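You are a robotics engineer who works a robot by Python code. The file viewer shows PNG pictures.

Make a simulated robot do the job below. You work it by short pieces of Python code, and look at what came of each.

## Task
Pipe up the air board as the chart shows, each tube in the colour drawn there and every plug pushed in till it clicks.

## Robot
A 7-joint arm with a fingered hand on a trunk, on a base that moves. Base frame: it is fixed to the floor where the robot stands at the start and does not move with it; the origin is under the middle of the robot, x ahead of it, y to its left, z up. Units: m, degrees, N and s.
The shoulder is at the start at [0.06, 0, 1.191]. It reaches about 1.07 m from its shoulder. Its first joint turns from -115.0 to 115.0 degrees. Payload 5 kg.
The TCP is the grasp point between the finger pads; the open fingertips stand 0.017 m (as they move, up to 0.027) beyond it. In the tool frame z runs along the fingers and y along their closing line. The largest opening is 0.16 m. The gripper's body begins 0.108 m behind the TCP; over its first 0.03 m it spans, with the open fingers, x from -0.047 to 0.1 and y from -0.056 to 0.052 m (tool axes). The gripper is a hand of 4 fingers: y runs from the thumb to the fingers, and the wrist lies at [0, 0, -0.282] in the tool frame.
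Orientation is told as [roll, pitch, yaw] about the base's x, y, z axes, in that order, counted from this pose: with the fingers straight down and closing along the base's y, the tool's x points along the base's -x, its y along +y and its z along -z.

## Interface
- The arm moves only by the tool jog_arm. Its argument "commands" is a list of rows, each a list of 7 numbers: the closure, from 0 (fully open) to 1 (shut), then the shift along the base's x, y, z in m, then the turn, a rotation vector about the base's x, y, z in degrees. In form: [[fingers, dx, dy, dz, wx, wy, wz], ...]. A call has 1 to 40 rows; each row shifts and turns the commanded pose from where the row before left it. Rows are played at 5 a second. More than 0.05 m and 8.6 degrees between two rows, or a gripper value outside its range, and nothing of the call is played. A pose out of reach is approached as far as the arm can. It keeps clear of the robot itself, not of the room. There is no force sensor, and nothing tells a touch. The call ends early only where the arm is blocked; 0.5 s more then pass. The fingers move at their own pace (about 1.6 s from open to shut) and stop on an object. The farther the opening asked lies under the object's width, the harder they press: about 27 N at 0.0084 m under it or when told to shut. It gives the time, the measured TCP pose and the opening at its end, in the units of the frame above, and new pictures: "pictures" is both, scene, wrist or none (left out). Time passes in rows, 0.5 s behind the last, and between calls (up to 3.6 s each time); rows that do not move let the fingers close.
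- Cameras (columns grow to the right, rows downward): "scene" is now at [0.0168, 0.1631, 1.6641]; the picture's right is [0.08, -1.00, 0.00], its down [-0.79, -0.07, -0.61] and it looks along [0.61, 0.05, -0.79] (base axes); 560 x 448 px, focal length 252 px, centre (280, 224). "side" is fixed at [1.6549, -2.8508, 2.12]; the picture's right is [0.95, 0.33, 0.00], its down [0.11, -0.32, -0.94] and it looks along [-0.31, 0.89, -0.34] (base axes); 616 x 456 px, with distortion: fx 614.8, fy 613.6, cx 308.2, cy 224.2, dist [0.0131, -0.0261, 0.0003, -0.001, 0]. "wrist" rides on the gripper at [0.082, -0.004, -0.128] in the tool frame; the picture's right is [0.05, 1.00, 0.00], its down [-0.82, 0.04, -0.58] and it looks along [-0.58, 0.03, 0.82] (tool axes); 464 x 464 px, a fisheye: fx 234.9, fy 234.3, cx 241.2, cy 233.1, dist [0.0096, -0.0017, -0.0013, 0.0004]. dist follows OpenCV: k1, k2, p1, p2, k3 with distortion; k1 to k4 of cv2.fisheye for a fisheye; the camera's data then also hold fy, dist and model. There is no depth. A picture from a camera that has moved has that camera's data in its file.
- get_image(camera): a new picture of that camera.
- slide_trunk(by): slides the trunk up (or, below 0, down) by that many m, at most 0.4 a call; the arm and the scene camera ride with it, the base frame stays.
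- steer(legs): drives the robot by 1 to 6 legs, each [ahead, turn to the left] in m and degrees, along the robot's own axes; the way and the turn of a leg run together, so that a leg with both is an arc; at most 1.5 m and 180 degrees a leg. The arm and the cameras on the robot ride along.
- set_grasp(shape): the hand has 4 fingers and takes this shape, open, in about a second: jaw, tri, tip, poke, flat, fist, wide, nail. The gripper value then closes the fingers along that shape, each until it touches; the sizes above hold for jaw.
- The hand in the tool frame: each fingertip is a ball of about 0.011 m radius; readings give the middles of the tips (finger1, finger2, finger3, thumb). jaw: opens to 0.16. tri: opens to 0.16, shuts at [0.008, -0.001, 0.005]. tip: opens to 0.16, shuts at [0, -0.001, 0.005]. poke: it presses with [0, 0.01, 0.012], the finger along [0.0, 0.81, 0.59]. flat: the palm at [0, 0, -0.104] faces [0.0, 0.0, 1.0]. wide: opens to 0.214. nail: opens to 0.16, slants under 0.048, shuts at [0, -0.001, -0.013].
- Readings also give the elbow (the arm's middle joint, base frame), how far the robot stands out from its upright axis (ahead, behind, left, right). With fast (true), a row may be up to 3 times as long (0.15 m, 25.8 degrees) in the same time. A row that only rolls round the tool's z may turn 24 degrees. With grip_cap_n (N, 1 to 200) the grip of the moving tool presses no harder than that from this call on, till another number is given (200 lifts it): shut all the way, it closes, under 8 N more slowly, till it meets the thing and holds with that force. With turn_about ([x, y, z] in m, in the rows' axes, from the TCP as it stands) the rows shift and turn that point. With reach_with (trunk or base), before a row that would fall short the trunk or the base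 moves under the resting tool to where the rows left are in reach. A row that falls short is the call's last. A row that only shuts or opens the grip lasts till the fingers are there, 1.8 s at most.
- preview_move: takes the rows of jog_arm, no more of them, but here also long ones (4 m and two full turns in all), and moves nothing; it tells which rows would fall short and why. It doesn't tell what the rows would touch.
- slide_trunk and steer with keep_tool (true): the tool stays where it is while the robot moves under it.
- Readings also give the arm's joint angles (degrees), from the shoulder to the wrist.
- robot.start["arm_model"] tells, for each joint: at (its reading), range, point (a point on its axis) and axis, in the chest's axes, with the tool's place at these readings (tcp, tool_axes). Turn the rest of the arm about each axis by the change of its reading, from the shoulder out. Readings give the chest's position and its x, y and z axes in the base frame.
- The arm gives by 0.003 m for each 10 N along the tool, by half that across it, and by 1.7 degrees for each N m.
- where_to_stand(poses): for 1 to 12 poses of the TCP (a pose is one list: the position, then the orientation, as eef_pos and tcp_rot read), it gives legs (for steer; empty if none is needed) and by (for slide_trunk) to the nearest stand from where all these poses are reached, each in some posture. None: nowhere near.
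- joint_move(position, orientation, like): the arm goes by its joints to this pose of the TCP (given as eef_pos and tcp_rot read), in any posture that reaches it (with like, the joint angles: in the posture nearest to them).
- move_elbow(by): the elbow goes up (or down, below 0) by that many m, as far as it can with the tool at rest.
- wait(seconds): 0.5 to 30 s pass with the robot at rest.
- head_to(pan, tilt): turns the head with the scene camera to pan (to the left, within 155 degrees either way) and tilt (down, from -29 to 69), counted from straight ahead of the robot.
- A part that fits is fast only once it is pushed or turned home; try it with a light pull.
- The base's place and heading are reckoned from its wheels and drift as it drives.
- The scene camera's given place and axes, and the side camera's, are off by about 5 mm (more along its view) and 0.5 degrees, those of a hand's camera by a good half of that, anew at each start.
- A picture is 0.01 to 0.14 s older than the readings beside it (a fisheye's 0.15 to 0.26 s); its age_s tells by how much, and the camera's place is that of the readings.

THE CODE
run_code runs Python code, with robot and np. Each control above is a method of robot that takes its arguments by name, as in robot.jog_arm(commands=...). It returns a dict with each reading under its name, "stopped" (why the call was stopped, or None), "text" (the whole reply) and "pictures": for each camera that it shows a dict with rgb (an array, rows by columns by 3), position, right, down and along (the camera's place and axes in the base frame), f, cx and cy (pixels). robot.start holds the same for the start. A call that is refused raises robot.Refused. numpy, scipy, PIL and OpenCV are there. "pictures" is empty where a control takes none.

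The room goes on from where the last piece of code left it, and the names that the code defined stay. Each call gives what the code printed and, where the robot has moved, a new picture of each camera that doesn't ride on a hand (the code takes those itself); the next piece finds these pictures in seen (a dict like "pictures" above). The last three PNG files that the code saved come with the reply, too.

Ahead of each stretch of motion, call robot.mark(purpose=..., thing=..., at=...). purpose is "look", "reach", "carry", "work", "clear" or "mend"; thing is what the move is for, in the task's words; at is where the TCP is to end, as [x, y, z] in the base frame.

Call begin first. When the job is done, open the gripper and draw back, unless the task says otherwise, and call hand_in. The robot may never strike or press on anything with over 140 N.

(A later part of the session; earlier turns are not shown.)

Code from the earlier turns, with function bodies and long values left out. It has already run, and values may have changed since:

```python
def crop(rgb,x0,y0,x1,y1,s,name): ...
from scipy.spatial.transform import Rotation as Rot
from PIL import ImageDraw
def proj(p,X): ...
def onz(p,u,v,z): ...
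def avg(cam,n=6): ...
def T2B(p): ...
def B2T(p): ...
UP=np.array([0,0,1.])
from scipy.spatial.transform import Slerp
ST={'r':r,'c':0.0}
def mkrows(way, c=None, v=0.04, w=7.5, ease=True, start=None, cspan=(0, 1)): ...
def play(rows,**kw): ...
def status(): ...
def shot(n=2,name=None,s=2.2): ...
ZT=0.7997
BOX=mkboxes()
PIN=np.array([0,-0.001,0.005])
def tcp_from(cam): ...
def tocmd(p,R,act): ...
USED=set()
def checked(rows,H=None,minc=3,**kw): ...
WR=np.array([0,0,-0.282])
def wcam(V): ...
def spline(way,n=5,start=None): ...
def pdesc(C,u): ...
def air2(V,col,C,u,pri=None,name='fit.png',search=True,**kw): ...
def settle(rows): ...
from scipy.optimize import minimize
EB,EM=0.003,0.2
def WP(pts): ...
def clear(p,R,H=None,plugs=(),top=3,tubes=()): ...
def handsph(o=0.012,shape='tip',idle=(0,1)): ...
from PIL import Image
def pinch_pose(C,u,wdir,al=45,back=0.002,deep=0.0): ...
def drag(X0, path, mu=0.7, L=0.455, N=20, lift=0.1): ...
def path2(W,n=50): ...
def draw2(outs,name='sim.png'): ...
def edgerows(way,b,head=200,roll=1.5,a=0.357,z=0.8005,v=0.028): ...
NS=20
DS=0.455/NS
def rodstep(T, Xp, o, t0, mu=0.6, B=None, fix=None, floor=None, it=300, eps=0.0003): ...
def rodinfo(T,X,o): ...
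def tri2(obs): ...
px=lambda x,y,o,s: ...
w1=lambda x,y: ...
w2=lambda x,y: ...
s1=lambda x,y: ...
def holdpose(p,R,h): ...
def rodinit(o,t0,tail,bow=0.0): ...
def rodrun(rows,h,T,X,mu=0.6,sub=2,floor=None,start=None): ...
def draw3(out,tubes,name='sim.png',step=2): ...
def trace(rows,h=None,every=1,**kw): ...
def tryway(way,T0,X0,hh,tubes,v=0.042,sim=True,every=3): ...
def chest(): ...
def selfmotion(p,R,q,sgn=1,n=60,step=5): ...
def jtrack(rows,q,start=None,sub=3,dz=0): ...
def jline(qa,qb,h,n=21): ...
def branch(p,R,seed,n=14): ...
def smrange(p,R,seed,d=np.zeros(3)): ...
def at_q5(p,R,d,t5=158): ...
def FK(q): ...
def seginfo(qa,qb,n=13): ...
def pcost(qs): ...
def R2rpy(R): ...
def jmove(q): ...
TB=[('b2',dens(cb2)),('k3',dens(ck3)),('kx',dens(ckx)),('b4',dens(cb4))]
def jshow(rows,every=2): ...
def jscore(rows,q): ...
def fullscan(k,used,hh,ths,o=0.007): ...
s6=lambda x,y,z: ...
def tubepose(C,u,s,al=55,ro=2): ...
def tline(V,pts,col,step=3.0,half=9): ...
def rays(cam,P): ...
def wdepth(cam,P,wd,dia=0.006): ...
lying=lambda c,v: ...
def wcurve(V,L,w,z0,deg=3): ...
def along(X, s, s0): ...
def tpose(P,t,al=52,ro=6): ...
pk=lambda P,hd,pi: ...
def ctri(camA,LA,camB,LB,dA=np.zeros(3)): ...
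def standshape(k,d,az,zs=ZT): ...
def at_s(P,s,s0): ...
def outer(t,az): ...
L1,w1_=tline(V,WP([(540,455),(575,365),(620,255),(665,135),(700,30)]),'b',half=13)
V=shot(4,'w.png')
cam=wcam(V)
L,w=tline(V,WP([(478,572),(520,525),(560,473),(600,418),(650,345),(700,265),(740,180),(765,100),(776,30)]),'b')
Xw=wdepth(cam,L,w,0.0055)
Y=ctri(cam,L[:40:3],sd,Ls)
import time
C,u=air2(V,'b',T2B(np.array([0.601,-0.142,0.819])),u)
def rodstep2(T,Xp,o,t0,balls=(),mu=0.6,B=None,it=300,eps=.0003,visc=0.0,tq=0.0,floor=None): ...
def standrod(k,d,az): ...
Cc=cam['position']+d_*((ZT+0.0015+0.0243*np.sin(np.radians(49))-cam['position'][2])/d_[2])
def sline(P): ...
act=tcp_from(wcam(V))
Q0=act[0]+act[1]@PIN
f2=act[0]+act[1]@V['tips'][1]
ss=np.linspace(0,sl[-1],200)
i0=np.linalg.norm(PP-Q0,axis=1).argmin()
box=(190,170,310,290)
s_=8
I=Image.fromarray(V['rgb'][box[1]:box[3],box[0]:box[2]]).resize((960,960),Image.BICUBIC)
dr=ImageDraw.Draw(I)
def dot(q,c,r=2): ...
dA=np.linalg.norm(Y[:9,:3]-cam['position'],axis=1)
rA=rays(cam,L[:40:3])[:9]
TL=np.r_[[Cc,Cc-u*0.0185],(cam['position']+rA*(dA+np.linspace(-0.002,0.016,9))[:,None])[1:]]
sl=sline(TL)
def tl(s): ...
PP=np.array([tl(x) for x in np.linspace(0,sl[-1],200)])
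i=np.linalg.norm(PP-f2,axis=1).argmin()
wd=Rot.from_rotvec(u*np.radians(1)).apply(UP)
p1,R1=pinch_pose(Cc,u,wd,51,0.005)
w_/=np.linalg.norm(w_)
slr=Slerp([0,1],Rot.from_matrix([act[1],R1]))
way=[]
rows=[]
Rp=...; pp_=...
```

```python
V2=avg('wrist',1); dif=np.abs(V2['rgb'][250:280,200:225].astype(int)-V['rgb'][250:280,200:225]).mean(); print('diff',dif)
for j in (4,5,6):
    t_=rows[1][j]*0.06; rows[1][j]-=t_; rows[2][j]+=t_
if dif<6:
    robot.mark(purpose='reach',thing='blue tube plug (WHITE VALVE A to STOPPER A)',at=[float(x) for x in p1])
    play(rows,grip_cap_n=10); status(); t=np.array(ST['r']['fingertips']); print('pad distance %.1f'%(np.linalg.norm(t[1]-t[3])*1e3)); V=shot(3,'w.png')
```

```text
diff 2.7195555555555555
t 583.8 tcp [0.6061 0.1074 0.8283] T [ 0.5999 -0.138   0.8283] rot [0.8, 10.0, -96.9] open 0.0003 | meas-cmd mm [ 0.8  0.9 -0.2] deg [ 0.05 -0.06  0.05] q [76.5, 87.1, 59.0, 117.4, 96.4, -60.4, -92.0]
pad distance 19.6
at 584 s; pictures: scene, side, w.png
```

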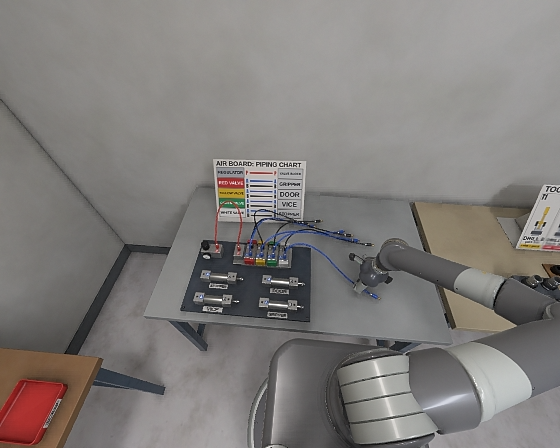

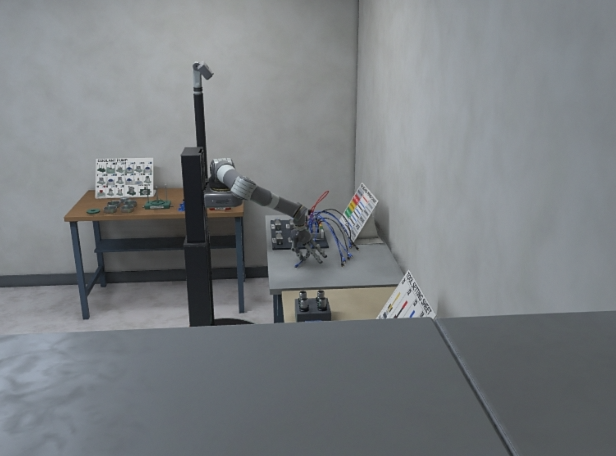

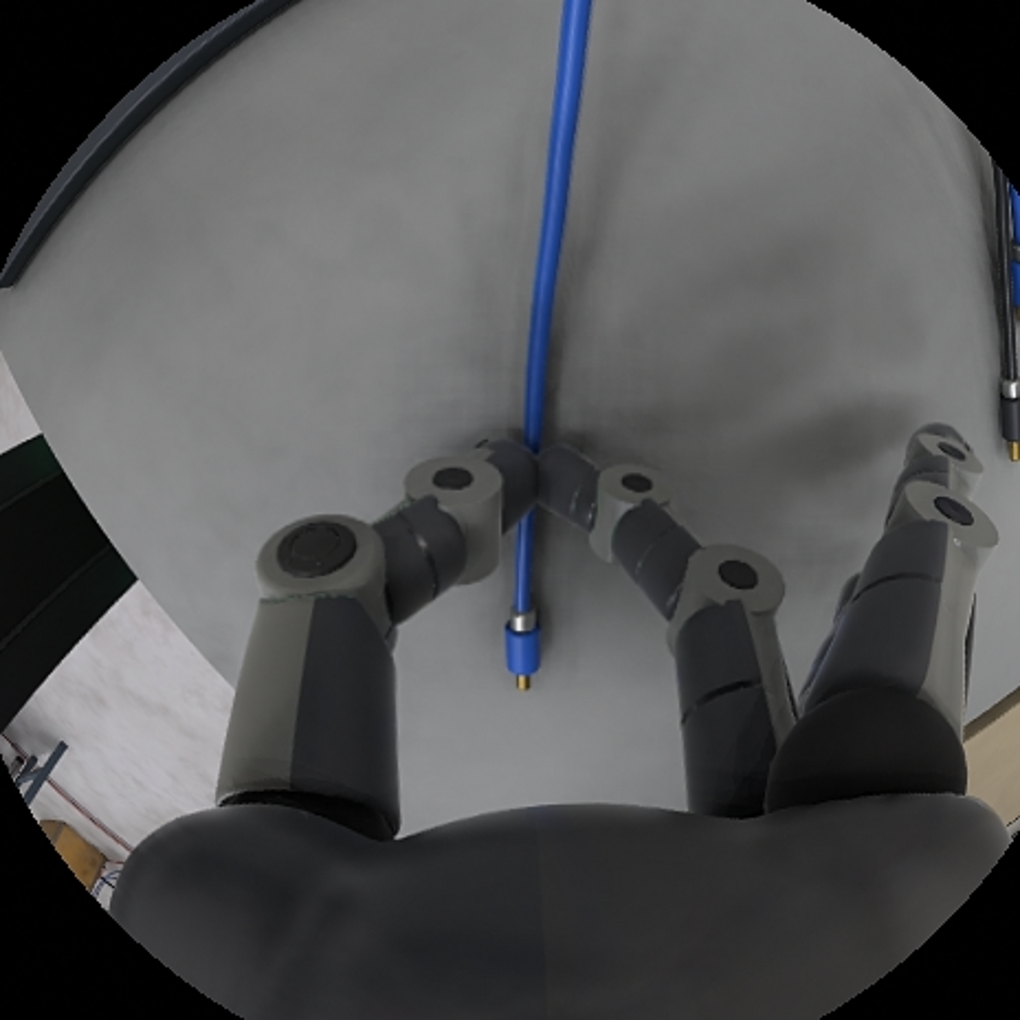

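```python
V=shot(4); cam=wcam(V); act=tcp_from(cam); sd=avg('side',4); sc=avg('scene',4)
C=onz(cam,*WP([(522,650)])[0],ZT+0.008); C2=onz(cam,*WP([(523,590)])[0],ZT+0.010); u=(C-C2)/np.linalg.norm(C-C2)
C,u=air2(V,'b',C,u)
L,w=tline(V,WP([(524,605),(525,560),(527,520)]),'b'); print(np.round(B2T(wdepth(cam,L,w,0.0055))[::3],4))
L,w=tline(V,WP([(534,440),(540,350),(550,250),(563,130),(578,10)]),'b'); print(np.round(B2T(wdepth(cam,L,w,0.0055))[::5],4))
print('pinch point',B2T(act[0]+act[1]@PIN))
crop(sc['rgb'],230,190,430,350,5,'sc.png'); crop(sd['rgb'],260,170,380,280,8,'sd.png'); print(BOX)
```

```text
air: T [ 0.563  -0.2032  0.809 ] head 266.0 pitch -0.2 score 51 rms 0.43 n 85 [0.2 1.9 2.1 0.4 1.2]
air2: T [ 0.5632 -0.2026  0.81  ] head 265.5 pitch 1.1 cost 1117 n 804 dist 0.2073
[[ 0.5682 -0.192   0.7981]
 [ 0.57   -0.1896  0.7881]
 [ 0.578  -0.1742  0.8008]
 [ 0.5838 -0.1637  0.807 ]
 [ 0.5877 -0.1573  0.8061]]
[[ 0.6034 -0.1322  0.7991]
 [ 0.6106 -0.1187  0.8144]
 [ 0.6157 -0.1096  0.8153]
 [ 0.6211 -0.1002  0.8233]
 [ 0.6263 -0.0927  0.8181]
 [ 0.6313 -0.0846  0.8232]
 [ 0.6358 -0.0773  0.8311]
 [ 0.6407 -0.07    0.8318]
 [ 0.6445 -0.0634  0.8381]
 [ 0.6488 -0.0565  0.8406]
 [ 0.6525 -0.0504  0.8457]
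 [ 0.6563 -0.0442  0.8497]
 [ 0.6593 -0.0389  0.8558]
 [ 0.6634 -0.0322  0.8582]]
pinch point [ 0.6012 -0.1381  0.8238]
{'table': (0.405, 1.12, -0.47, 0.7, 0.7997), 'plate': (0.432, 0.762, 0.055, 0.565, 0.811), 'valves': (np.float64(0.6547383479893746), np.float64(0.7277383479893746), np.float64(0.14822911529330426), np.float64(0.3361711636486404), np.float64(0.8577544740584452)), 'fcaps': (0.6418, 0.656, 0.151, 0.336, 0.8575), 'rcaps': (0.728, 0.7415, 0.151, 0.336, 0.8675), 'Pblock': (np.float64(0.6601152799562677), np.float64(0.7221152799562678), np.float64(0.34831105436986376), np.float64(0.3883110543698638), np.float64(0.8554814310331063)), 'mani': (0.64, 0.745, 0.141, 0.388, 0.827), 'reg': (np.float64(0.6696729072926061), np.float64(0.7136729072926061), np.float64(0.4473397482085993), np.float64(0.5363397482085993), np.float64(0.8535090747374852)), 'knob': (0.674, 0.708, 0.497, 0.531, 0.887), 'gauge': (np.float64(0.6536729072926061), np.float64(0.6716729072926061), np.float64(0.4793397482085993), np.float64(0.5243397482085993), 0.862), 'doAh': (np.float64(0.5537643994258934), np.float64(0.5897643994258934), np.float64(0.21341179795352425), np.float64(0.25241179795352425), np.float64(0.8480596128069264)), 'doBh': (np.float64(0.5537643994258934), np.float64(0.5897643994258934), np.float64(0.1054272768175724), np.float64(0.1444272768175724), np.float64(0.8480596128069264)), 'dobar': (np.float64(0.5587643994258934), np.float64(0.5847643994258934), np.float64(0.1174272768175724), np.float64(0.24041179795352424), np.float64(0.8440596128069264)), 'dorod': (np.float64(0.5657643994258934), np.float64(0.5777643994258934), 0.081, np.float64(0.1174272768175724), np.float64(0.8360596128069264)), 'grAh': (np.float64(0.4589019960130874), np.float64(0.49490199601308743), np.float64(0.21256593606671043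), np.float64(0.2515659360667104), np.float64(0.8480596128069264)), 'grBh': (np.float64(0.4589019960130874), np.float64(0.49490199601308743), np.float64(0.10458141493075855), np.float64(0.14358141493075854), np.float64(0.8480596128069264)), 'grbar': (np.float64(0.4639019960130874), np.float64(0.4899019960130874), np.float64(0.11658141493075855), np.float64(0.23956593606671042), np.float64(0.8440596128069264)), 'grrod': (np.float64(0.4709019960130874), np.float64(0.4829019960130874), 0.081, np.float64(0.11658141493075855), np.float64(0.8360596128069264)), 'stAh': (np.float64(0.551535470987908), np.float64(0.587535470987908), np.float64(0.46338346822100646), np.float64(0.5023834682210064), np.float64(0.8480596128069264)), 'stBh': (np.float64(0.551535470987908), np.float64(0.587535470987908), np.float64(0.35539894708505465), np.float64(0.3943989470850547), np.float64(0.8480596128069264)), 'stbar': (np.float64(0.556535470987908), np.float64(0.582535470987908), np.float64(0.36739894708505466), np.float64(0.4903834682210065), np.float64(0.8440596128069264)), 'strod': (np.float64(0.563535470987908), np.float64(0.575535470987908), np.float64(0.3173989470850547), np.float64(0.36739894708505466), np.float64(0.8360596128069264)), 'viAh': (np.float64(0.456673067575102), np.float64(0.49267306757510204), np.float64(0.4625376063341927), np.float64(0.5015376063341928), np.float64(0.8480596128069264)), 'viBh': (np.float64(0.456673067575102), np.float64(0.49267306757510204), np.float64(0.35455308519824086), np.float64(0.3935530851982409), np.float64(0.8480596128069264)), 'vibar': (np.float64(0.461673067575102), np.float64(0.48767306757510204), np.float64(0.36655308519824087), np.float64(0.48953760633419274), np.float64(0.8440596128069264)), 'virod': (np.float64(0.468673067575102), np.float64(0.48067306757510203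), np.float64(0.3165530851982409), np.float64(0.36655308519824087), np.float64(0.8360596128069264)), 'bench': (0.475, 1.12, -1.2, -0.5, 0.805)}
at 584 s; pictures: fit.png, sc.png, sd.png
```

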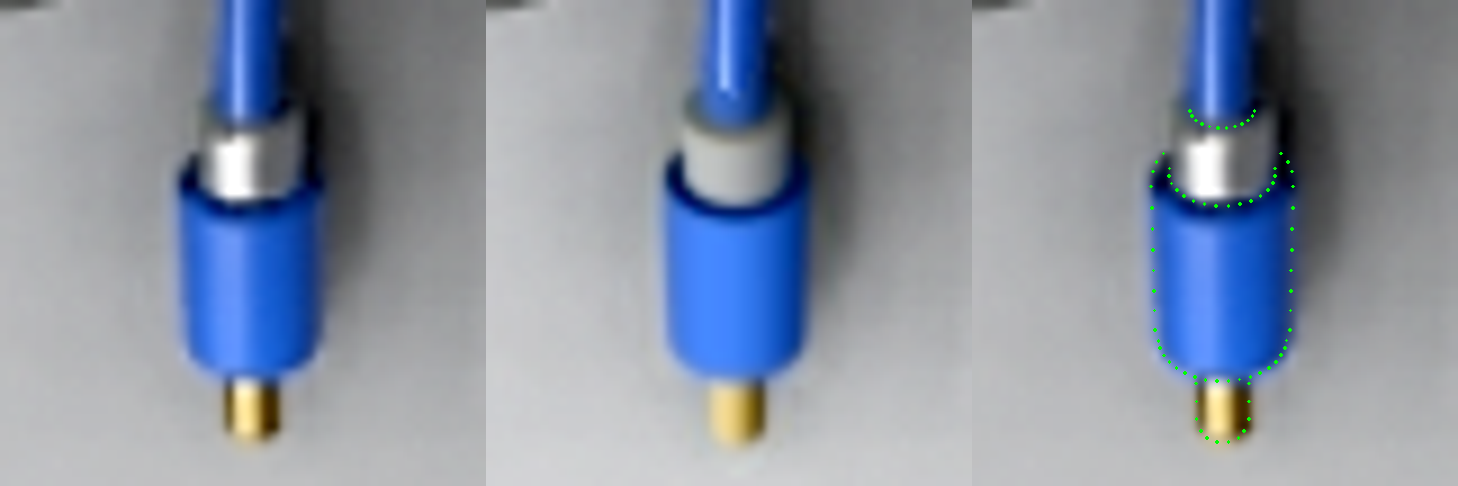

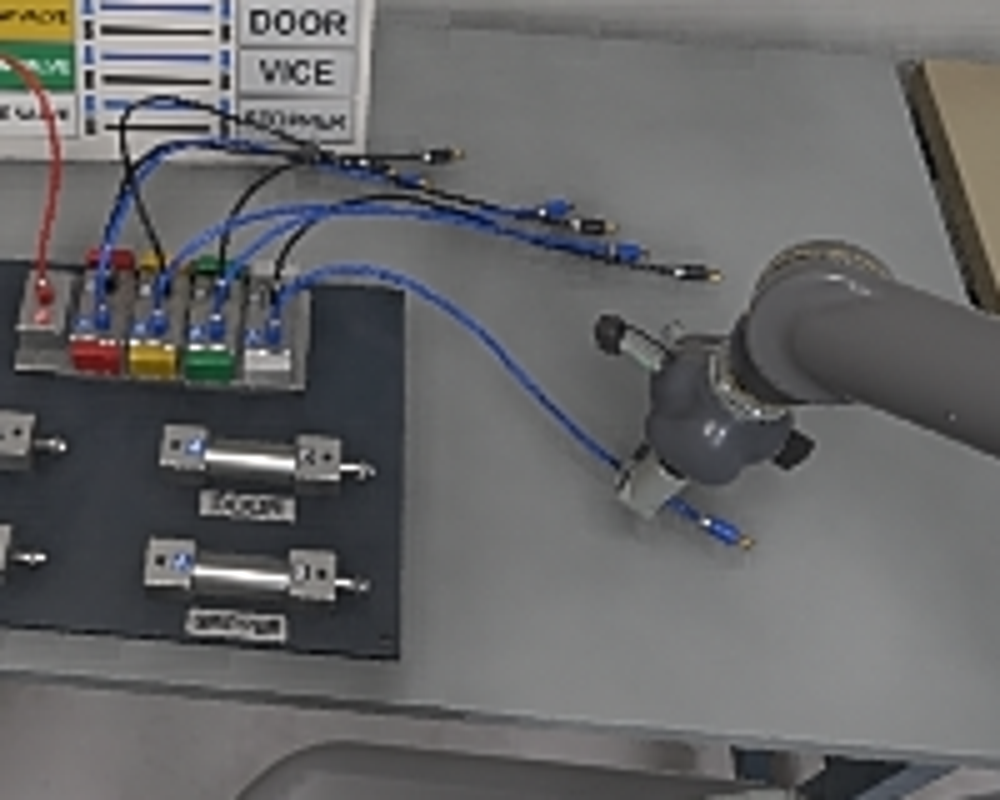

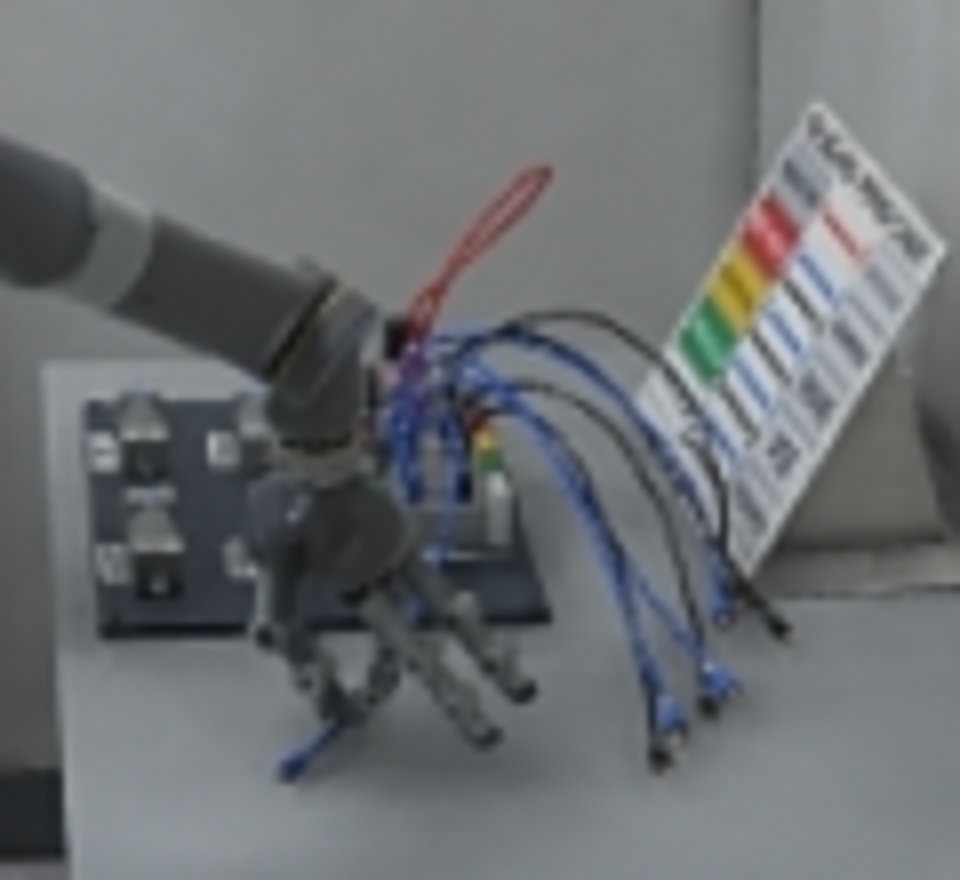

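```python
SEG=np.r_[np.full(NS,DS),0.0185,0.0245]; WT=np.r_[np.full(NS,DS),EM,0]
# sample points along the rod: weights on nodes (node -1 = origin)
_f=np.array([.25,.5,.75,1.]); SW=np.zeros(((NS+2)*4,NS+3)); 
for i in range(NS+2):
    for j,f_ in enumerate(_f): SW[i*4+j,i]=1-f_; SW[i*4+j,i+1]=f_
SR=np.r_[np.full(NS*4,.00275),.005,.0068,.0068,.0068,.0068,.006,.0027,.0015]; SS=SW@np.r_[0,np.cumsum(SEG)]
BXS=np.array([[v[0],v[1],v[2],v[3],v[4]] for k,v in BOX.items() if k not in ('bench','valves','fcaps','rcaps','mani')],float)
BLO=np.c_[BXS[:,0],BXS[:,2],np.full(len(BXS),0.77)]; BHI=np.c_[BXS[:,1],BXS[:,3],BXS[:,4]]
def boxsdf(P):
    dl=BLO[None]-P[:,None]; dh=P[:,None]-BHI[None]; d=np.maximum(dl,dh); sg=np.where(dh>dl,1.,-1.); dp=np.maximum(d,0); n=np.linalg.norm(dp,axis=2); D=n+np.minimum(d.max(2),0); j=D.argmin(1); i=np.arange(len(P))
    g=np.where((n[i,j]>0)[:,None],dp[i,j]/np.maximum(n[i,j],1e-9)[:,None],np.eye(3)[d[i,j].argmax(1)])*sg[i,j]; return D[i,j],g
from scipy.spatial import cKDTree
def nodes3(T,o): return np.r_[[o],o+np.cumsum(np.r_[T,T[-1:],T[-1:]]*SEG[:,None],0)]
def step3(T,o,hold=None,obs=None,mu=0.55,visc=0.5,it=150,K=1000.,B=None,Kt=300.):
    # hold=(s,P,t): tube point at arc s from the port is held at P along t; obs: KD tree of other tubes' points (table coords)
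    B=B or EB; Pp=SW@nodes3(T,o)
    def cont(P):
        D,g=boxsdf(P); pen=np.maximum(SR-D,0); k=np.full(len(P),K)
        if obs is not None:
            dd,ii=obs.query(P,distance_upper_bound=0.02); m=np.isfinite(dd); p2=np.zeros(len(P)); p2[m]=SR[m]+0.0055-dd[m]; m=p2>pen
            if m.any(): g[m]=(P[m]-obs.data[ii[m]])/np.maximum(dd[m],1e-6)[:,None]; pen[m]=p2[m]; k[m]=Kt*2
        return pen,g,k
    pen,g0,k=cont(Pp); Nn=2*k*pen; kw=np.r_[2,np.ones(NS-1)][:,None]*B/DS
    if hold: sn=np.r_[0,np.cumsum(SEG)]; ih=min(np.searchsorted(sn,hold[0])-1,NS+1); fh=(hold[0]-sn[ih])/SEG[ih]
    for rep in range(2):
        def f(x):
            Y=x.reshape(-1,3); ln=np.linalg.norm(Y,axis=1)[:,None]; T=Y/ln; X=nodes3(T,o); P=SW@X; dT=np.diff(np.r_[[UP],T],axis=0); pen,g,k=cont(P)
            e=P-Pp; et=e-g0*(e*g0).sum(1)[:,None]; n=np.sqrt((et*et).sum(1)+9e-8)
            E=.5*(kw*dT*dT).sum()+(WT*X[1:,2]).sum()+(k*pen*pen).sum()+mu*(Nn*n).sum()+.01*((ln-1)**2).sum()+.125*visc*(e*e).sum()
            gX=SW.T@(-(2*k*pen)[:,None]*g+(mu*Nn/n)[:,None]*et+.25*visc*e); gX[1:,2]+=WT; gT=np.zeros((NS,3))
            if hold:
                v=X[ih]*(1-fh)+X[ih+1]*fh-hold[1]; E+=K*v@v; gX[ih]+=2*K*v*(1-fh); gX[ih+1]+=2*K*v*fh; j=min(ih,NS-1); v=T[j]-hold[2]; kk=hold[3] if len(hold)>3 else 0.3; E+=kk*v@v; gT[j]+=2*kk*v
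            G=np.cumsum(gX[:0:-1],0)[::-1]*SEG[:,None]; g=G[:NS]+gT; g[-1]+=G[NS]+G[NS+1]; m=kw*dT; g+=m; g[:-1]-=m[1:]
            g=(g-T*(g*T).sum(1)[:,None])/ln+.02*(ln-1)*T; return E*100,g.ravel()*100
        Y=minimize(f,T.ravel(),jac=True,method='L-BFGS-B',options=dict(maxiter=it,ftol=1e-13,gtol=1e-6,maxcor=30)).x.reshape(-1,3); T=Y/np.linalg.norm(Y,axis=1)[:,None]
        pen,g,k=cont(SW@nodes3(T,o)); N2=2*k*pen; g0=np.where((N2>0)[:,None],g,g0); Nn=0.4*Nn+0.6*N2
    return T
def info3(T,o): X=nodes3(T,o); return 'plug %s span %.3f pitch %.0f az %.0f top %s'%(np.round(X[-2],3),np.linalg.norm((X[-1]-o)[:2]),-np.degrees(np.arcsin(T[-1,2])),np.degrees(np.arctan2(T[-1,1],T[-1,0])),np.round(X[X[:,2].argmax()],3))
def azv(az,pitch=0): a,p=np.radians([az,pitch]); return np.array([np.cos(a)*np.cos(p),np.sin(a)*np.cos(p),-np.sin(p)])
res={}
t0=time.time()
for az in (-135,-139,-143,-148,-155,-165,180):
    o,T,X=standrod('WA',0.41,az)
    for i in range(3): T=step3(T,o,hold=(0.34,o*[1,1,0]+azv(az)*0.285+UP*0.87,azv(az,25)))
    for i in range(14): T=step3(T,o,visc=3.0)
    res[az]=T; print(az,info3(T,o),round(time.time()-t0))
```

```text
-135 plug [ 0.391 -0.101  0.788] span 0.410 pitch 35 az -137 top [0.617 0.116 0.955] 1
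-139 plug [ 0.383 -0.078  0.774] span 0.399 pitch 44 az -140 top [0.613 0.119 0.954] 3
-143 plug [ 0.375 -0.051  0.758] span 0.385 pitch 51 az -144 top [0.609 0.123 0.953] 5
-148 plug [ 0.369 -0.017  0.74 ] span 0.369 pitch 57 az -149 top [0.604 0.128 0.951] 6
-155 plug [0.362 0.029 0.717] span 0.352 pitch 63 az -156 top [0.597 0.136 0.946] 8
-165 plug [0.358 0.087 0.698] span 0.334 pitch 68 az -165 top [0.613 0.154 0.943] 9
180 plug [0.353 0.17  0.687] span 0.328 pitch 69 az -180 top [0.61  0.17  0.941] 11
at 584 s; pictures: none, as the robot has not moved
```

```python
def bestpinch(Ct,ut,tubes=(),ros=range(-40,41,10),al=52,o=0.03,back=0.007):
    out=[]
    for ro in ros:
        C_,u_=T2B(Ct),T2B(ut); wd=Rot.from_rotvec(u_*np.radians(ro)).apply(UP); p,R=pinch_pose(C_,u_,wd,al,back)
        out.append((clear(p,R,handsph(o),plugs=USED,tubes=tubes,top=1)[0],ro,round(float(np.linalg.norm(B2T(p-R[:,2]*0.282)-[0.174,-0.016,1.304])),3)))
    return sorted(out,reverse=True)[:2]
for az,rad,zz in ((-135,0.315,0.825),(-139,0.315,0.825),(-143,0.315,0.825),(-148,0.315,0.825),(-139,0.305,0.83),(-155,0.30,0.84)):
    o,T,X=standrod('WA',0.41,az)
    for i in range(4): T=step3(T,o,hold=(0.34,o*[1,1,0]+azv(az)*rad+UP*zz,azv(az,15)))
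    for i in range(14): T=step3(T,o,visc=3.0)
    print(az,info3(T,o),bestpinch(nodes3(T,o)[-2],T[-1]))
for az in res: print(az,bestpinch(nodes3(res[az],o)[-2],res[az][-1]))
```

```text
-135 plug [ 0.365 -0.089  0.757] span 0.419 pitch 42 az -140 top [0.621 0.126 0.934] [((1.6, 'table', 'f10'), 40, 0.32), ((-9.9, 'table', 'f10'), 30, 0.305)]
-139 plug [ 0.36  -0.072  0.746] span 0.412 pitch 46 az -142 top [0.619 0.128 0.932] [((-8.1, 'table', 'f10'), 40, 0.326), ((-20.8, 'table', 'f10'), 30, 0.309)]
-143 plug [ 0.353 -0.046  0.729] span 0.400 pitch 52 az -145 top [0.615 0.131 0.93 ] [((6.9, 'table', 'f10'), 40, 0.341), ((-7.3, 'table', 'f10'), 30, 0.322)]
-148 plug [ 0.349 -0.02   0.715] span 0.388 pitch 57 az -149 top [0.612 0.135 0.929] [((19.3, 'table', 'f10'), 40, 0.359), ((4.4, 'table', 'f10'), 30, 0.339)]
-139 plug [ 0.363 -0.078  0.751] span 0.413 pitch 45 az -142 top [0.62  0.128 0.934] [((-4.8, 'table', 'f10'), 40, 0.323), ((-15.9, 'table', 'f10'), 30, 0.306)]
-155 plug [0.355 0.024 0.708] span 0.361 pitch 63 az -155 top [0.614 0.143 0.938] [((28.3, 'table', 'f10'), 40, 0.384), ((12.7, 'table', 'f10'), 30, 0.362)]
-135 [((-6.2, 'table', 'f2n'), 40, 0.313), ((-9.9, 'table', 'f2n'), 30, 0.301)]
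-139 [((3.0, 'table', 'f20'), 40, 0.309), ((-0.8, 'table', 'f20'), 30, 0.294)]
-143 [((0.3, 'table', 'f10'), 40, 0.319), ((-9.5, 'table', 'f10'), 30, 0.301)]
-148 [((-0.7, 'table', 'f10'), 40, 0.34), ((-15.7, 'table', 'f10'), 30, 0.32)]
-155 [((21.5, 'table', 'thn'), 40, 0.38), ((6.8, 'table', 'f10'), 30, 0.357)]
-165 [((24.8, 'table', 'thn'), 30, 0.408), ((20.9, 'table', 'thn'), 40, 0.434)]
180 [((27.7, 'table', 'f10'), 10, 0.43), ((27.2, 'table', 'thn'), 20, 0.455)]
at 584 s; pictures: none, as the robot has not moved
```

```python
q=ST['r']['joint angles']; print(ST['r']['text'][:1500])
def testpose(p,R,via=()):
    rows=mkrows(spline(list(via)+[(p,R)]),v=0.045,w=8); tr=jtrack(rows,q,sub=2); t=robot.preview_move(commands=rows[:40])['text'].split('\n')[0][:200]
    return len(rows),np.round(tr[-1][0]),round(max(e for _,e,_ in tr),3),np.round(tr[-1][2],2),np.round(B2T(p+R@WR),2),t
for az,ros in ((-155,(30,45)),(-165,(15,35)),(180,(0,20))):
    T=res[az]; Ct=nodes3(T,o)[-2]; C_,u_=T2B(Ct),T2B(T[-1]); pv_,Rv=tpose(T2B(o*[1,1,0]+azv(az)*0.29+UP*0.86),T2B(azv(az,40)),60,6)
    for ro in ros:
        p,R=pinch_pose(C_,u_,Rot.from_rotvec(u_*np.radians(ro)).apply(UP),50,.007); print(az,ro,testpose(p,R,[(pv_,Rv)]))
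```

```text
clock: 583.8
eef_pos: [0.6061, 0.1074, 0.8283]
tcp_rot: [0.8, 10.0, -96.9]
opening: 0.0003
shape: tip
fingertips: [[0.0299, 0.1246, -0.0153], [-0.0006, 0.0081, 0.0091], [-0.0304, 0.1241, -0.015], [0.0008, -0.0111, 0.0054]]
joint angles: [76.5, 87.1, 59.0, 117.4, 96.4, -60.4, -92.0]
elbow: [0.4206, -0.2376, 1.3025]
joints allow a turn about the tool's z of: [330.0, -80.0]
trunk travel left (down, up): [-0.911, 0.079]
robot x, y, heading: [0.108, 0.031, 23.2]
stands out: [0.624, 0.302, 0.345, 0.45]
chest position: [0.1112, 0.0297, 1.3026]
chest axes: [[0.9204, 0.3909, -0.0001], [-0.3909, 0.9204, 0.0001], [0.0001, -0.0001, 1.0]]
head pan, tilt: [4.9, 52.3]
-155 30 (12, array([  51.,  119.,   21.,  138.,   47., -128.,   70.]), np.float64(0.08), array([ 0.39, -0.26,  1.08]), array([0.24, 0.09, 0.97]), 'would fall short: row 6, 7, 8, 9, 10 (row 6: joint 4 at its end (1 is at the shoulder); short by 0.029 m and 4.0 degrees; another posture of the arm reaches the last pose; with reach_with the robot lo')
-155 45 (13, array([  40.,  124.,   29.,  132.,   78., -152.,  103.]), np.float64(0.079), array([ 0.42, -0.2 ,  1.06]), array([0.25, 0.15, 0.96]), 'would fall short: row 6, 7, 8, 9, 10 (row 6: joint 4 at its end (1 is at the shoulder); short by 0.042 m and 7.0 degrees; another posture of the arm reaches the last pose; with reach_with the robot lo')
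-165 15 (12, array([  28.,  116.,   23.,  135.,   47., -121.,   86.]), np.float64(0.06), array([ 0.48, -0.16,  1.1 ]), array([0.22, 0.11, 0.96]), 'would fall short: row 6, 7, 8, 9 (row 6: joint 4 at its end (1 is at the shoulder); short by 0.038 m and 6.0 degrees; another posture of the arm reaches the last pose; with reach_with the robot looks ')
-165 35 (13, array([  12.,  117.,   34.,  128.,   80., -133.,  114.]), np.float64(0.062), array([ 0.5 , -0.06,  1.1 ]), array([0.23, 0.18, 0.94]), 'would fall short: row 6, 7, 8, 9, 10 (row 6: joint 4 at its end (1 is at the shoulder); short by 0.034 m and 5.0 degrees; another posture of the arm reaches the last pose; with reach_with the robot lo')
180 0 (14, array([  -3.,  109.,   30.,  129.,   57., -112.,  107.]), np.float64(0.005), array([0.53, 0.02, 1.14]), array([0.22, 0.17, 0.95]), 'would fall short: row 7, 10, 11, 12, 13, 14 (row 7: joint 4 at its end (1 is at the shoulder); short by 0.011 m and 2.0 degrees; another posture of the arm reaches the last pose; with reach_with the r')
180 20 (14, array([ -13.,  107.,   37.,  122.,   82., -111.,  119.]), np.float64(0.014), array([0.52, 0.09, 1.16]), array([0.23, 0.24, 0.94]), 'would fall short: row 7, 8, 9 (row 7: joint 4 at its end (1 is at the shoulder); short by 0.033 m and 6.0 degrees; another posture of the arm reaches the last pose; with reach_with the robot looks for')
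at 584 s; pictures: scene, side
```

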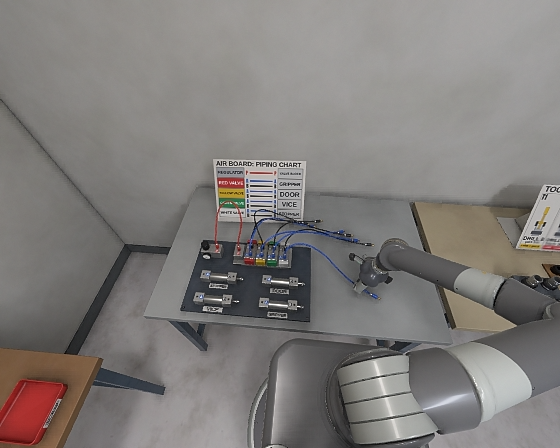

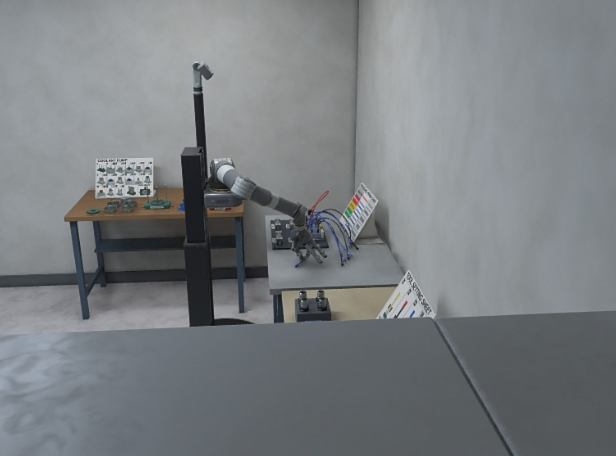

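```python
VA=V; camA=cam; LA,wA=tline(V,WP([(534,440),(540,350),(550,250),(563,130),(578,10)]),'b'); XA=B2T(wcurve(V,LA,wA,0.8085,deg=2)); print(np.round(XA[::6],4))
XA2=B2T(wdepth(cam,LA,wA,0.0055)); i=np.argmin(np.abs(XA[:,2]-0.821)); Pt=T2B(XA[i]); tt=T2B(XA[max(i-8,0)]-XA[i+8]); tt/=np.linalg.norm(tt); print(pdesc(Pt,tt))
p,R=tpose(Pt+UP*0.012,tt,62,4); rows=settle(mkrows([tocmd(p,R,act)],c=0.84,v=0.025,w=7,cspan=(0,.6)))
if checked(rows,plugs=USED,tubes=TB):
    robot.mark(purpose='mend',thing='blue tube (WHITE VALVE A to STOPPER A)',at=[float(x) for x in p]); play(rows); status(); V=shot(3,'w.png')
```

```text
dia 5.46
[[ 0.6045 -0.1295  0.8085]
 [ 0.6114 -0.1174  0.812 ]
 [ 0.6179 -0.1061  0.8161]
 [ 0.6241 -0.0957  0.8205]
 [ 0.6301 -0.0861  0.8253]
 [ 0.6359 -0.0772  0.8302]
 [ 0.6412 -0.0689  0.8353]
 [ 0.646  -0.0609  0.8404]
 [ 0.6506 -0.0533  0.8456]
 [ 0.6551 -0.0461  0.8507]
 [ 0.6593 -0.039   0.8559]]
T [ 0.6252 -0.0941  0.8213] head 261.4 pitch 21.8
rows 5 clear ((8.5, 'table', 'thn'), 0) every row is in reach
t 585.4 tcp [0.6097 0.1583 0.8391] T [ 0.6231 -0.0925  0.8391] rot [3.6, -6.1, -100.9] open 0.0256 | meas-cmd mm [-0.4  0.6  1. ] deg [ 0.09  0.15 -0.33] q [54.9, 80.4, 56.4, 114.6, 101.0, -72.8, -65.6]
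at 585 s; pictures: scene, side, w.png
```

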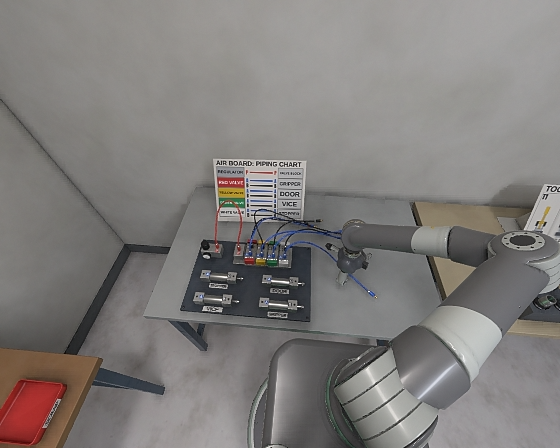

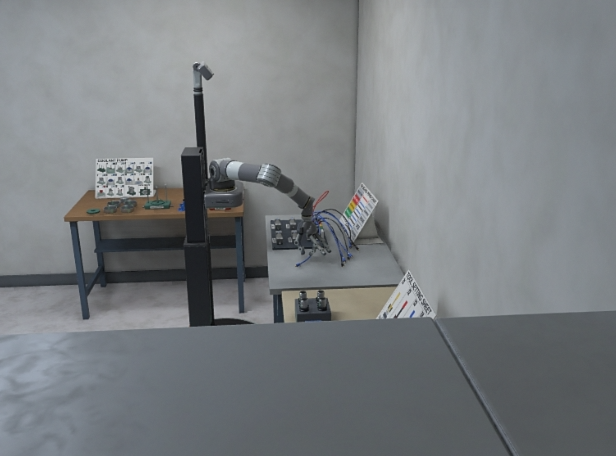

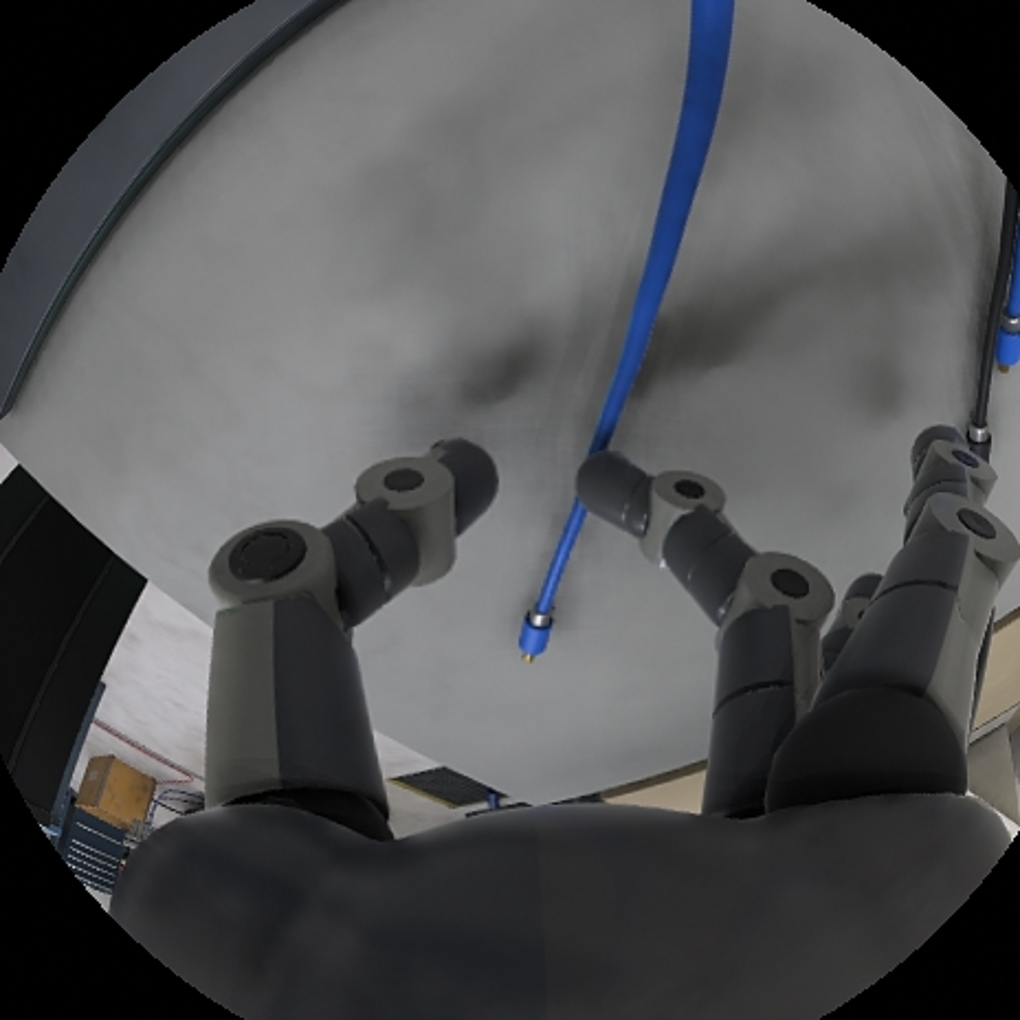

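```python
cam=wcam(V); act=tcp_from(cam)
C=onz(cam,*WP([(534,640)])[0],ZT+0.009); C2=onz(cam,*WP([(560,570)])[0],ZT+0.02); u=(C-C2)/np.linalg.norm(C-C2)
C,u=air2(V,'b',C,u)
L1,w1=tline(V,WP([(546,605),(560,565),(578,515)]),'b'); print(np.round(B2T(wdepth(cam,L1,w1,0.0055))[::3],4))
L,w=tline(V,WP([(603,438),(625,380),(655,285),(685,185),(705,90),(712,10)]),'b'); Xw=B2T(wdepth(cam,L,w,0.0055)); print(np.round(Xw[:40:3],4))
print('pinch point',B2T(act[0]+act[1]@PIN),'f2',B2T(act[0]+act[1]@V['tips'][1]))
sd=avg('side',4); sc=avg('scene',4); crop(sc['rgb'],230,190,430,350,5,'sc.png'); crop(sd['rgb'],260,170,380,280,8,'sd.png')
```

```text
air: T [ 0.5712 -0.1876  0.8113] head 252.6 pitch -0.3 score 50 rms 0.46 n 80 [0.3 3.7 2.5 0.6 1.1]
Traceback (most recent call last):
  File "code350", line 3, in <module>
    C,u=air2(V,'b',C,u)
        ~~~~^^^^^^^^^^^
  File "code106", line 6, in air2
    f=rfit(V,col,C,u,cam=cam,bl=wballs(V),pri=pri); f=rfit(V,col,f['C'],f['u'],cam=cam,bl=wballs(V),pri=pri,uf=f['uf'],ut=f['ut'])
  File "code89", line 6, in fillp
    q=((uv-box[:2]+.5)*SS-.5)*16; q=np.round(q).astype(np.int32)
       ~~~~~~~~~~~~~~~^~~
ValueError: operands could not be broadcast together with shapes (84,2) (88,)
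at 585 s; pictures: none, as the robot has not moved
```

```python
import linecache, types
src=''.join(linecache.getlines('code89')); print([l for l in src.split('\n') if 'SS' in l][:8])
G=globals(); used={}
def names(co):
    s=set(co.co_names)
    for c in co.co_consts:
        if isinstance(c,types.CodeType): s|=names(c)
    return s
import dis
def gl(co):
    s={i.argval for i in dis.get_instructions(co) if i.opname=='LOAD_GLOBAL'}
    for c in co.co_consts:
        if isinstance(c,types.CodeType): s|=gl(c)
    return s
for k,f in list(G.items()):
    if isinstance(f,types.FunctionType) and f.__code__.co_filename.startswith('code'):
        for n in gl(f.__code__):
            if n in G and not callable(G[n]) and not isinstance(G[n],types.ModuleType): used.setdefault(n,[]).append(k)
print({k:v[:4] for k,v in used.items()})
```

```text
['SS=4; ANG=np.linspace(0,2*np.pi,28,endpoint=False)', '    q=((uv-box[:2]+.5)*SS-.5)*16; q=np.round(q).astype(np.int32)', '    m=np.zeros(((box[3]-box[1])*SS,(box[2]-box[0])*SS),np.uint8); cv2.fillConvexPoly(m,q,255,cv2.LINE_AA,4); return m.astype(np.float32)/255', 'def dn(m): return cv2.resize(m,None,fx=1/SS,fy=1/SS,interpolation=cv2.INTER_AREA)']
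{'S': ['cS'], 'W': ['cW'], 'D': ['cD'], 'robot': ['avg', 'play', 'f', 'setgrasp'], 'RT': ['T2B', 'B2T'], 'S0': ['bS'], 'D0': ['bD'], 'W0': ['bW'], 'AM': ['fk', 'fkJ'], 'q0': ['fk', 'fkJ'], 'JA': ['fk', 'fkJ'], 'JP': ['fk', 'fkJ'], 'R0': ['rpy2R'], 'ST': ['R2rpy', 'cur', 'mkrows', 'play'], 'UP': ['Rtool', 'rolled', 'plug_pose', 'inspose'], 'JR': ['ik', 'selfmotion', 'branch'], 'LOG': ['play'], 'VIEWS': ['shot', 'unpack', 'camtool', 'seatjoint'], 'V0': ['c2'], 'SM': ['visible', 'findedges'], 'DIM': ['overlay', 'res0', 'fitplug', 'inhand2'], 'dk': ['unpack', 'res0'], 'keys': ['unpack', 'res0'], 'man': ['res0'], 'MOUNT': ['camtool', 'boardBA', 'localize', 'held'], 'CT': ['drawballs', 'onx', 'inhand', 'inhand2'], 'HOBS': ['boardBA', 'localize'], 'YB_': ['boardBA'], 'M0': ['boardBA'], 'MS': ['boardBA'], 'ZT': ['mkboxes', 'curve', 'onfloor', 'rodstep'], 'PORT': ['mkboxes', 'localize', 'held', 'report'], 'CHv': ['clear'], 'CHn': ['clear'], 'CH0': ['clear'], 'CHu': ['clear'], 'SK': ['pinch_pose'], 'PIN': ['pinch_pose', 'lastview', 'pinch', 'intool'], 'cam5': ['A5'], 'cam8': ['A8'], 'USED': ['localize', 'seat', 'held2', 'prepinch'], 'PK': ['localize', 'held', 'held2'], 'S2C': ['templ', '_templ'], 'COL': ['templ', 'held', '_templ', 'flat'], 'LP': ['held', '_held', 'report', 'flat'], 'SH': ['_held'], 'uh': ['inspose'], 'Ch': ['inspose'], 'WR': ['wpath', 'wd_', 'seginfo', 'testpose'], 'G0': ['hold0', 'hdesc', 'held2', 'state'], 'HP': ['look'], 'ANG': ['ringpts'], 'SS': ['fillp', 'dn'], 'sl': ['tl'], 'TL': ['tl'], 'MSC': ['rect'], 'GN': ['npose'], 'W_': ['w1'], 'BOX': ['_clear', 'draw2', 'draw3'], 'LATS': ['push'], 'act': ['at'], 'Vp': ['w2'], 'EM': ['drag', 'rodstep', 'standshape', 'rodstep2'], 'EB': ['drag', 'rodstep', 'standshape', 'rodstep2'], 'TB3': ['draw2'], 'TB': ['draw2'], 'NS':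 ['rodstep', 'rodinit', 'rodstep2', 'standrod'], 'DS': ['rodstep', 'rodinit', 'rodstep2', 'standrod'], 'Sc': ['s1', 's6'], 'Rc': ['FK', 'jline', 'at_q5', 'seginfo'], 'ch': ['FK', 'jline', 'at_q5', 'seginfo'], 'qn': ['at_q5'], 'dr': ['dot'], 'box': ['dot'], 's_': ['dot'], 'BLO': ['boxsdf'], 'BHI': ['boxsdf'], 'SEG': ['nodes3', 'step3'], 'WT': ['step3'], 'SR': ['step3'], 'SW': ['step3'], 'q': ['testpose']}
at 585 s; pictures: none, as the robot has not moved
```

```python
SS=4
C=onz(cam,*WP([(534,640)])[0],ZT+0.009); C2=onz(cam,*WP([(560,570)])[0],ZT+0.02); u=(C-C2)/np.linalg.norm(C-C2)
C,u=air2(V,'b',C,u)
La,wa=tline(V,WP([(546,605),(560,565),(578,515)]),'b'); print(np.round(B2T(wdepth(cam,La,wa,0.0055))[::3],4))
L,w=tline(V,WP([(603,438),(625,380),(655,285),(685,185),(705,90),(712,10)]),'b'); Xw=B2T(wdepth(cam,L,w,0.0055)); print(np.round(Xw[:40:3],4))
print('pinch point',B2T(act[0]+act[1]@PIN),'f2',B2T(act[0]+act[1]@V['tips'][1]))
sd=avg('side',4); sc=avg('scene',4); crop(sc['rgb'],230,190,430,350,5,'sc.png'); crop(sd['rgb'],260,170,380,280,8,'sd.png')
```

```text
air: T [ 0.5712 -0.1876  0.8113] head 252.6 pitch -0.3 score 50 rms 0.46 n 80 [0.3 3.7 2.5 0.6 1.1]
air2: T [ 0.5705 -0.1887  0.8104] head 253.0 pitch -1.3 cost 628 n 518 dist 0.2543
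[[ 0.5866 -0.1681  0.8138]
 [ 0.5923 -0.1648  0.8078]
 [ 0.6027 -0.151   0.8124]
 [ 0.6082 -0.1478  0.8072]
 [ 0.6166 -0.138   0.8097]]
[[ 0.6471 -0.0975  0.8202]
 [ 0.6525 -0.09    0.8239]
 [ 0.6573 -0.083   0.8273]
 [ 0.6617 -0.0775  0.8291]
 [ 0.666  -0.0694  0.8362]
 [ 0.6696 -0.0645  0.8377]
 [ 0.6728 -0.0586  0.8414]
 [ 0.6757 -0.0529  0.8458]
 [ 0.6787 -0.0489  0.8471]
 [ 0.6814 -0.0442  0.8503]
 [ 0.6835 -0.0393  0.855 ]
 [ 0.6856 -0.0352  0.8576]
 [ 0.6878 -0.0316  0.8594]
 [ 0.6896 -0.028   0.8619]]
pinch point [ 0.6247 -0.092   0.8343] f2 [ 0.6453 -0.1053  0.8347]
at 585 s; pictures: fit.png, sc.png, sd.png
```

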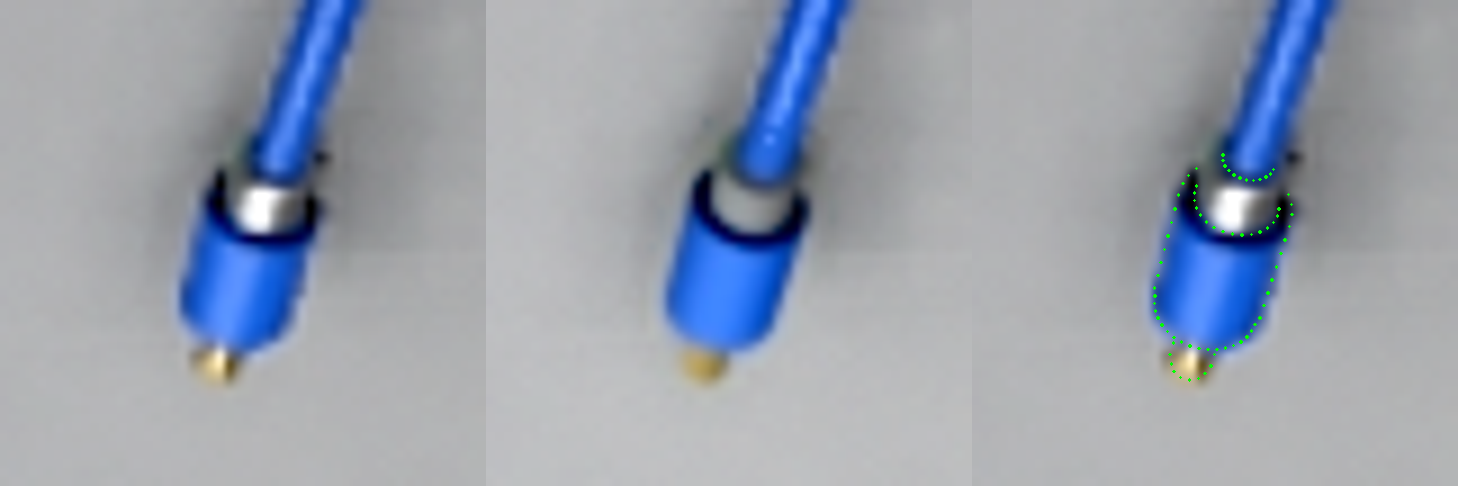

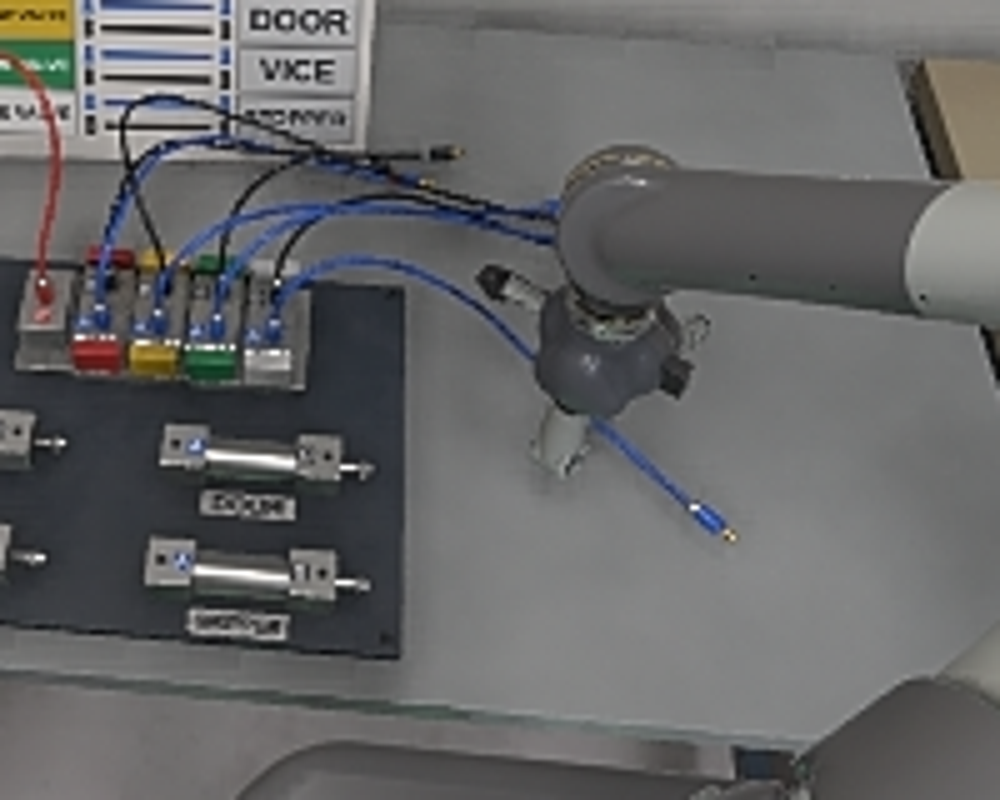

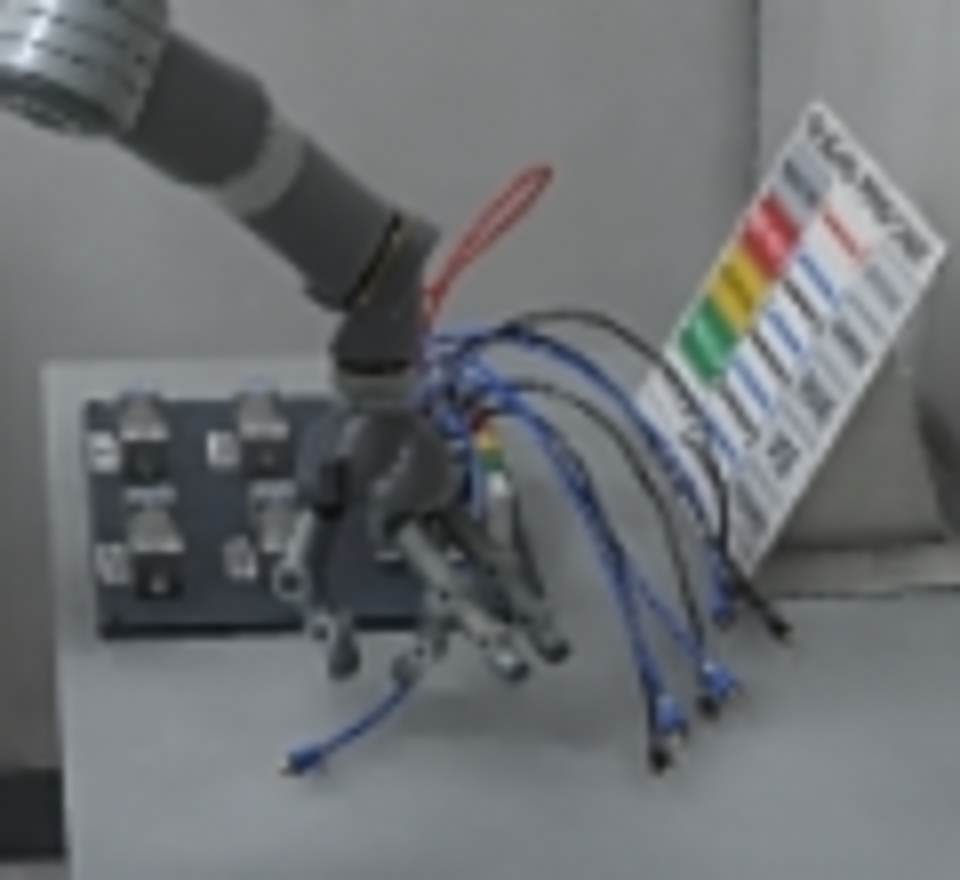

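```python
Pt=T2B(np.array([0.6535,-0.0885,0.8245])); tt=T2B(azv(-124,19))
p,R=tpose(Pt+UP*0.013,tt,64,4); pm=act[0]+UP*0.009+(p-act[0])*[.15,.15,0]
rows=settle(mkrows([tocmd(pm,act[1],act),tocmd(p+UP*0.004,R,act),tocmd(p,R,act)],c=0.82,v=0.015,w=7))
if checked(rows,plugs=USED,tubes=TB):
    play(rows); status(); V=shot(3,'w.png')
```

```text
rows 5 clear ((14.1, 'kx', 'f10'), 3) every row is in reach
t 586.6 tcp [0.6352 0.1724 0.8415] T [ 0.6521 -0.0895  0.8415] rot [3.9, -6.8, -102.2] open 0.0287 | meas-cmd mm [0.  0.1 0.3] deg [ 0.22 -0.06  0.33] q [51.6, 81.0, 57.1, 109.2, 104.7, -74.3, -66.6]
at 587 s; pictures: scene, side, w.png
```

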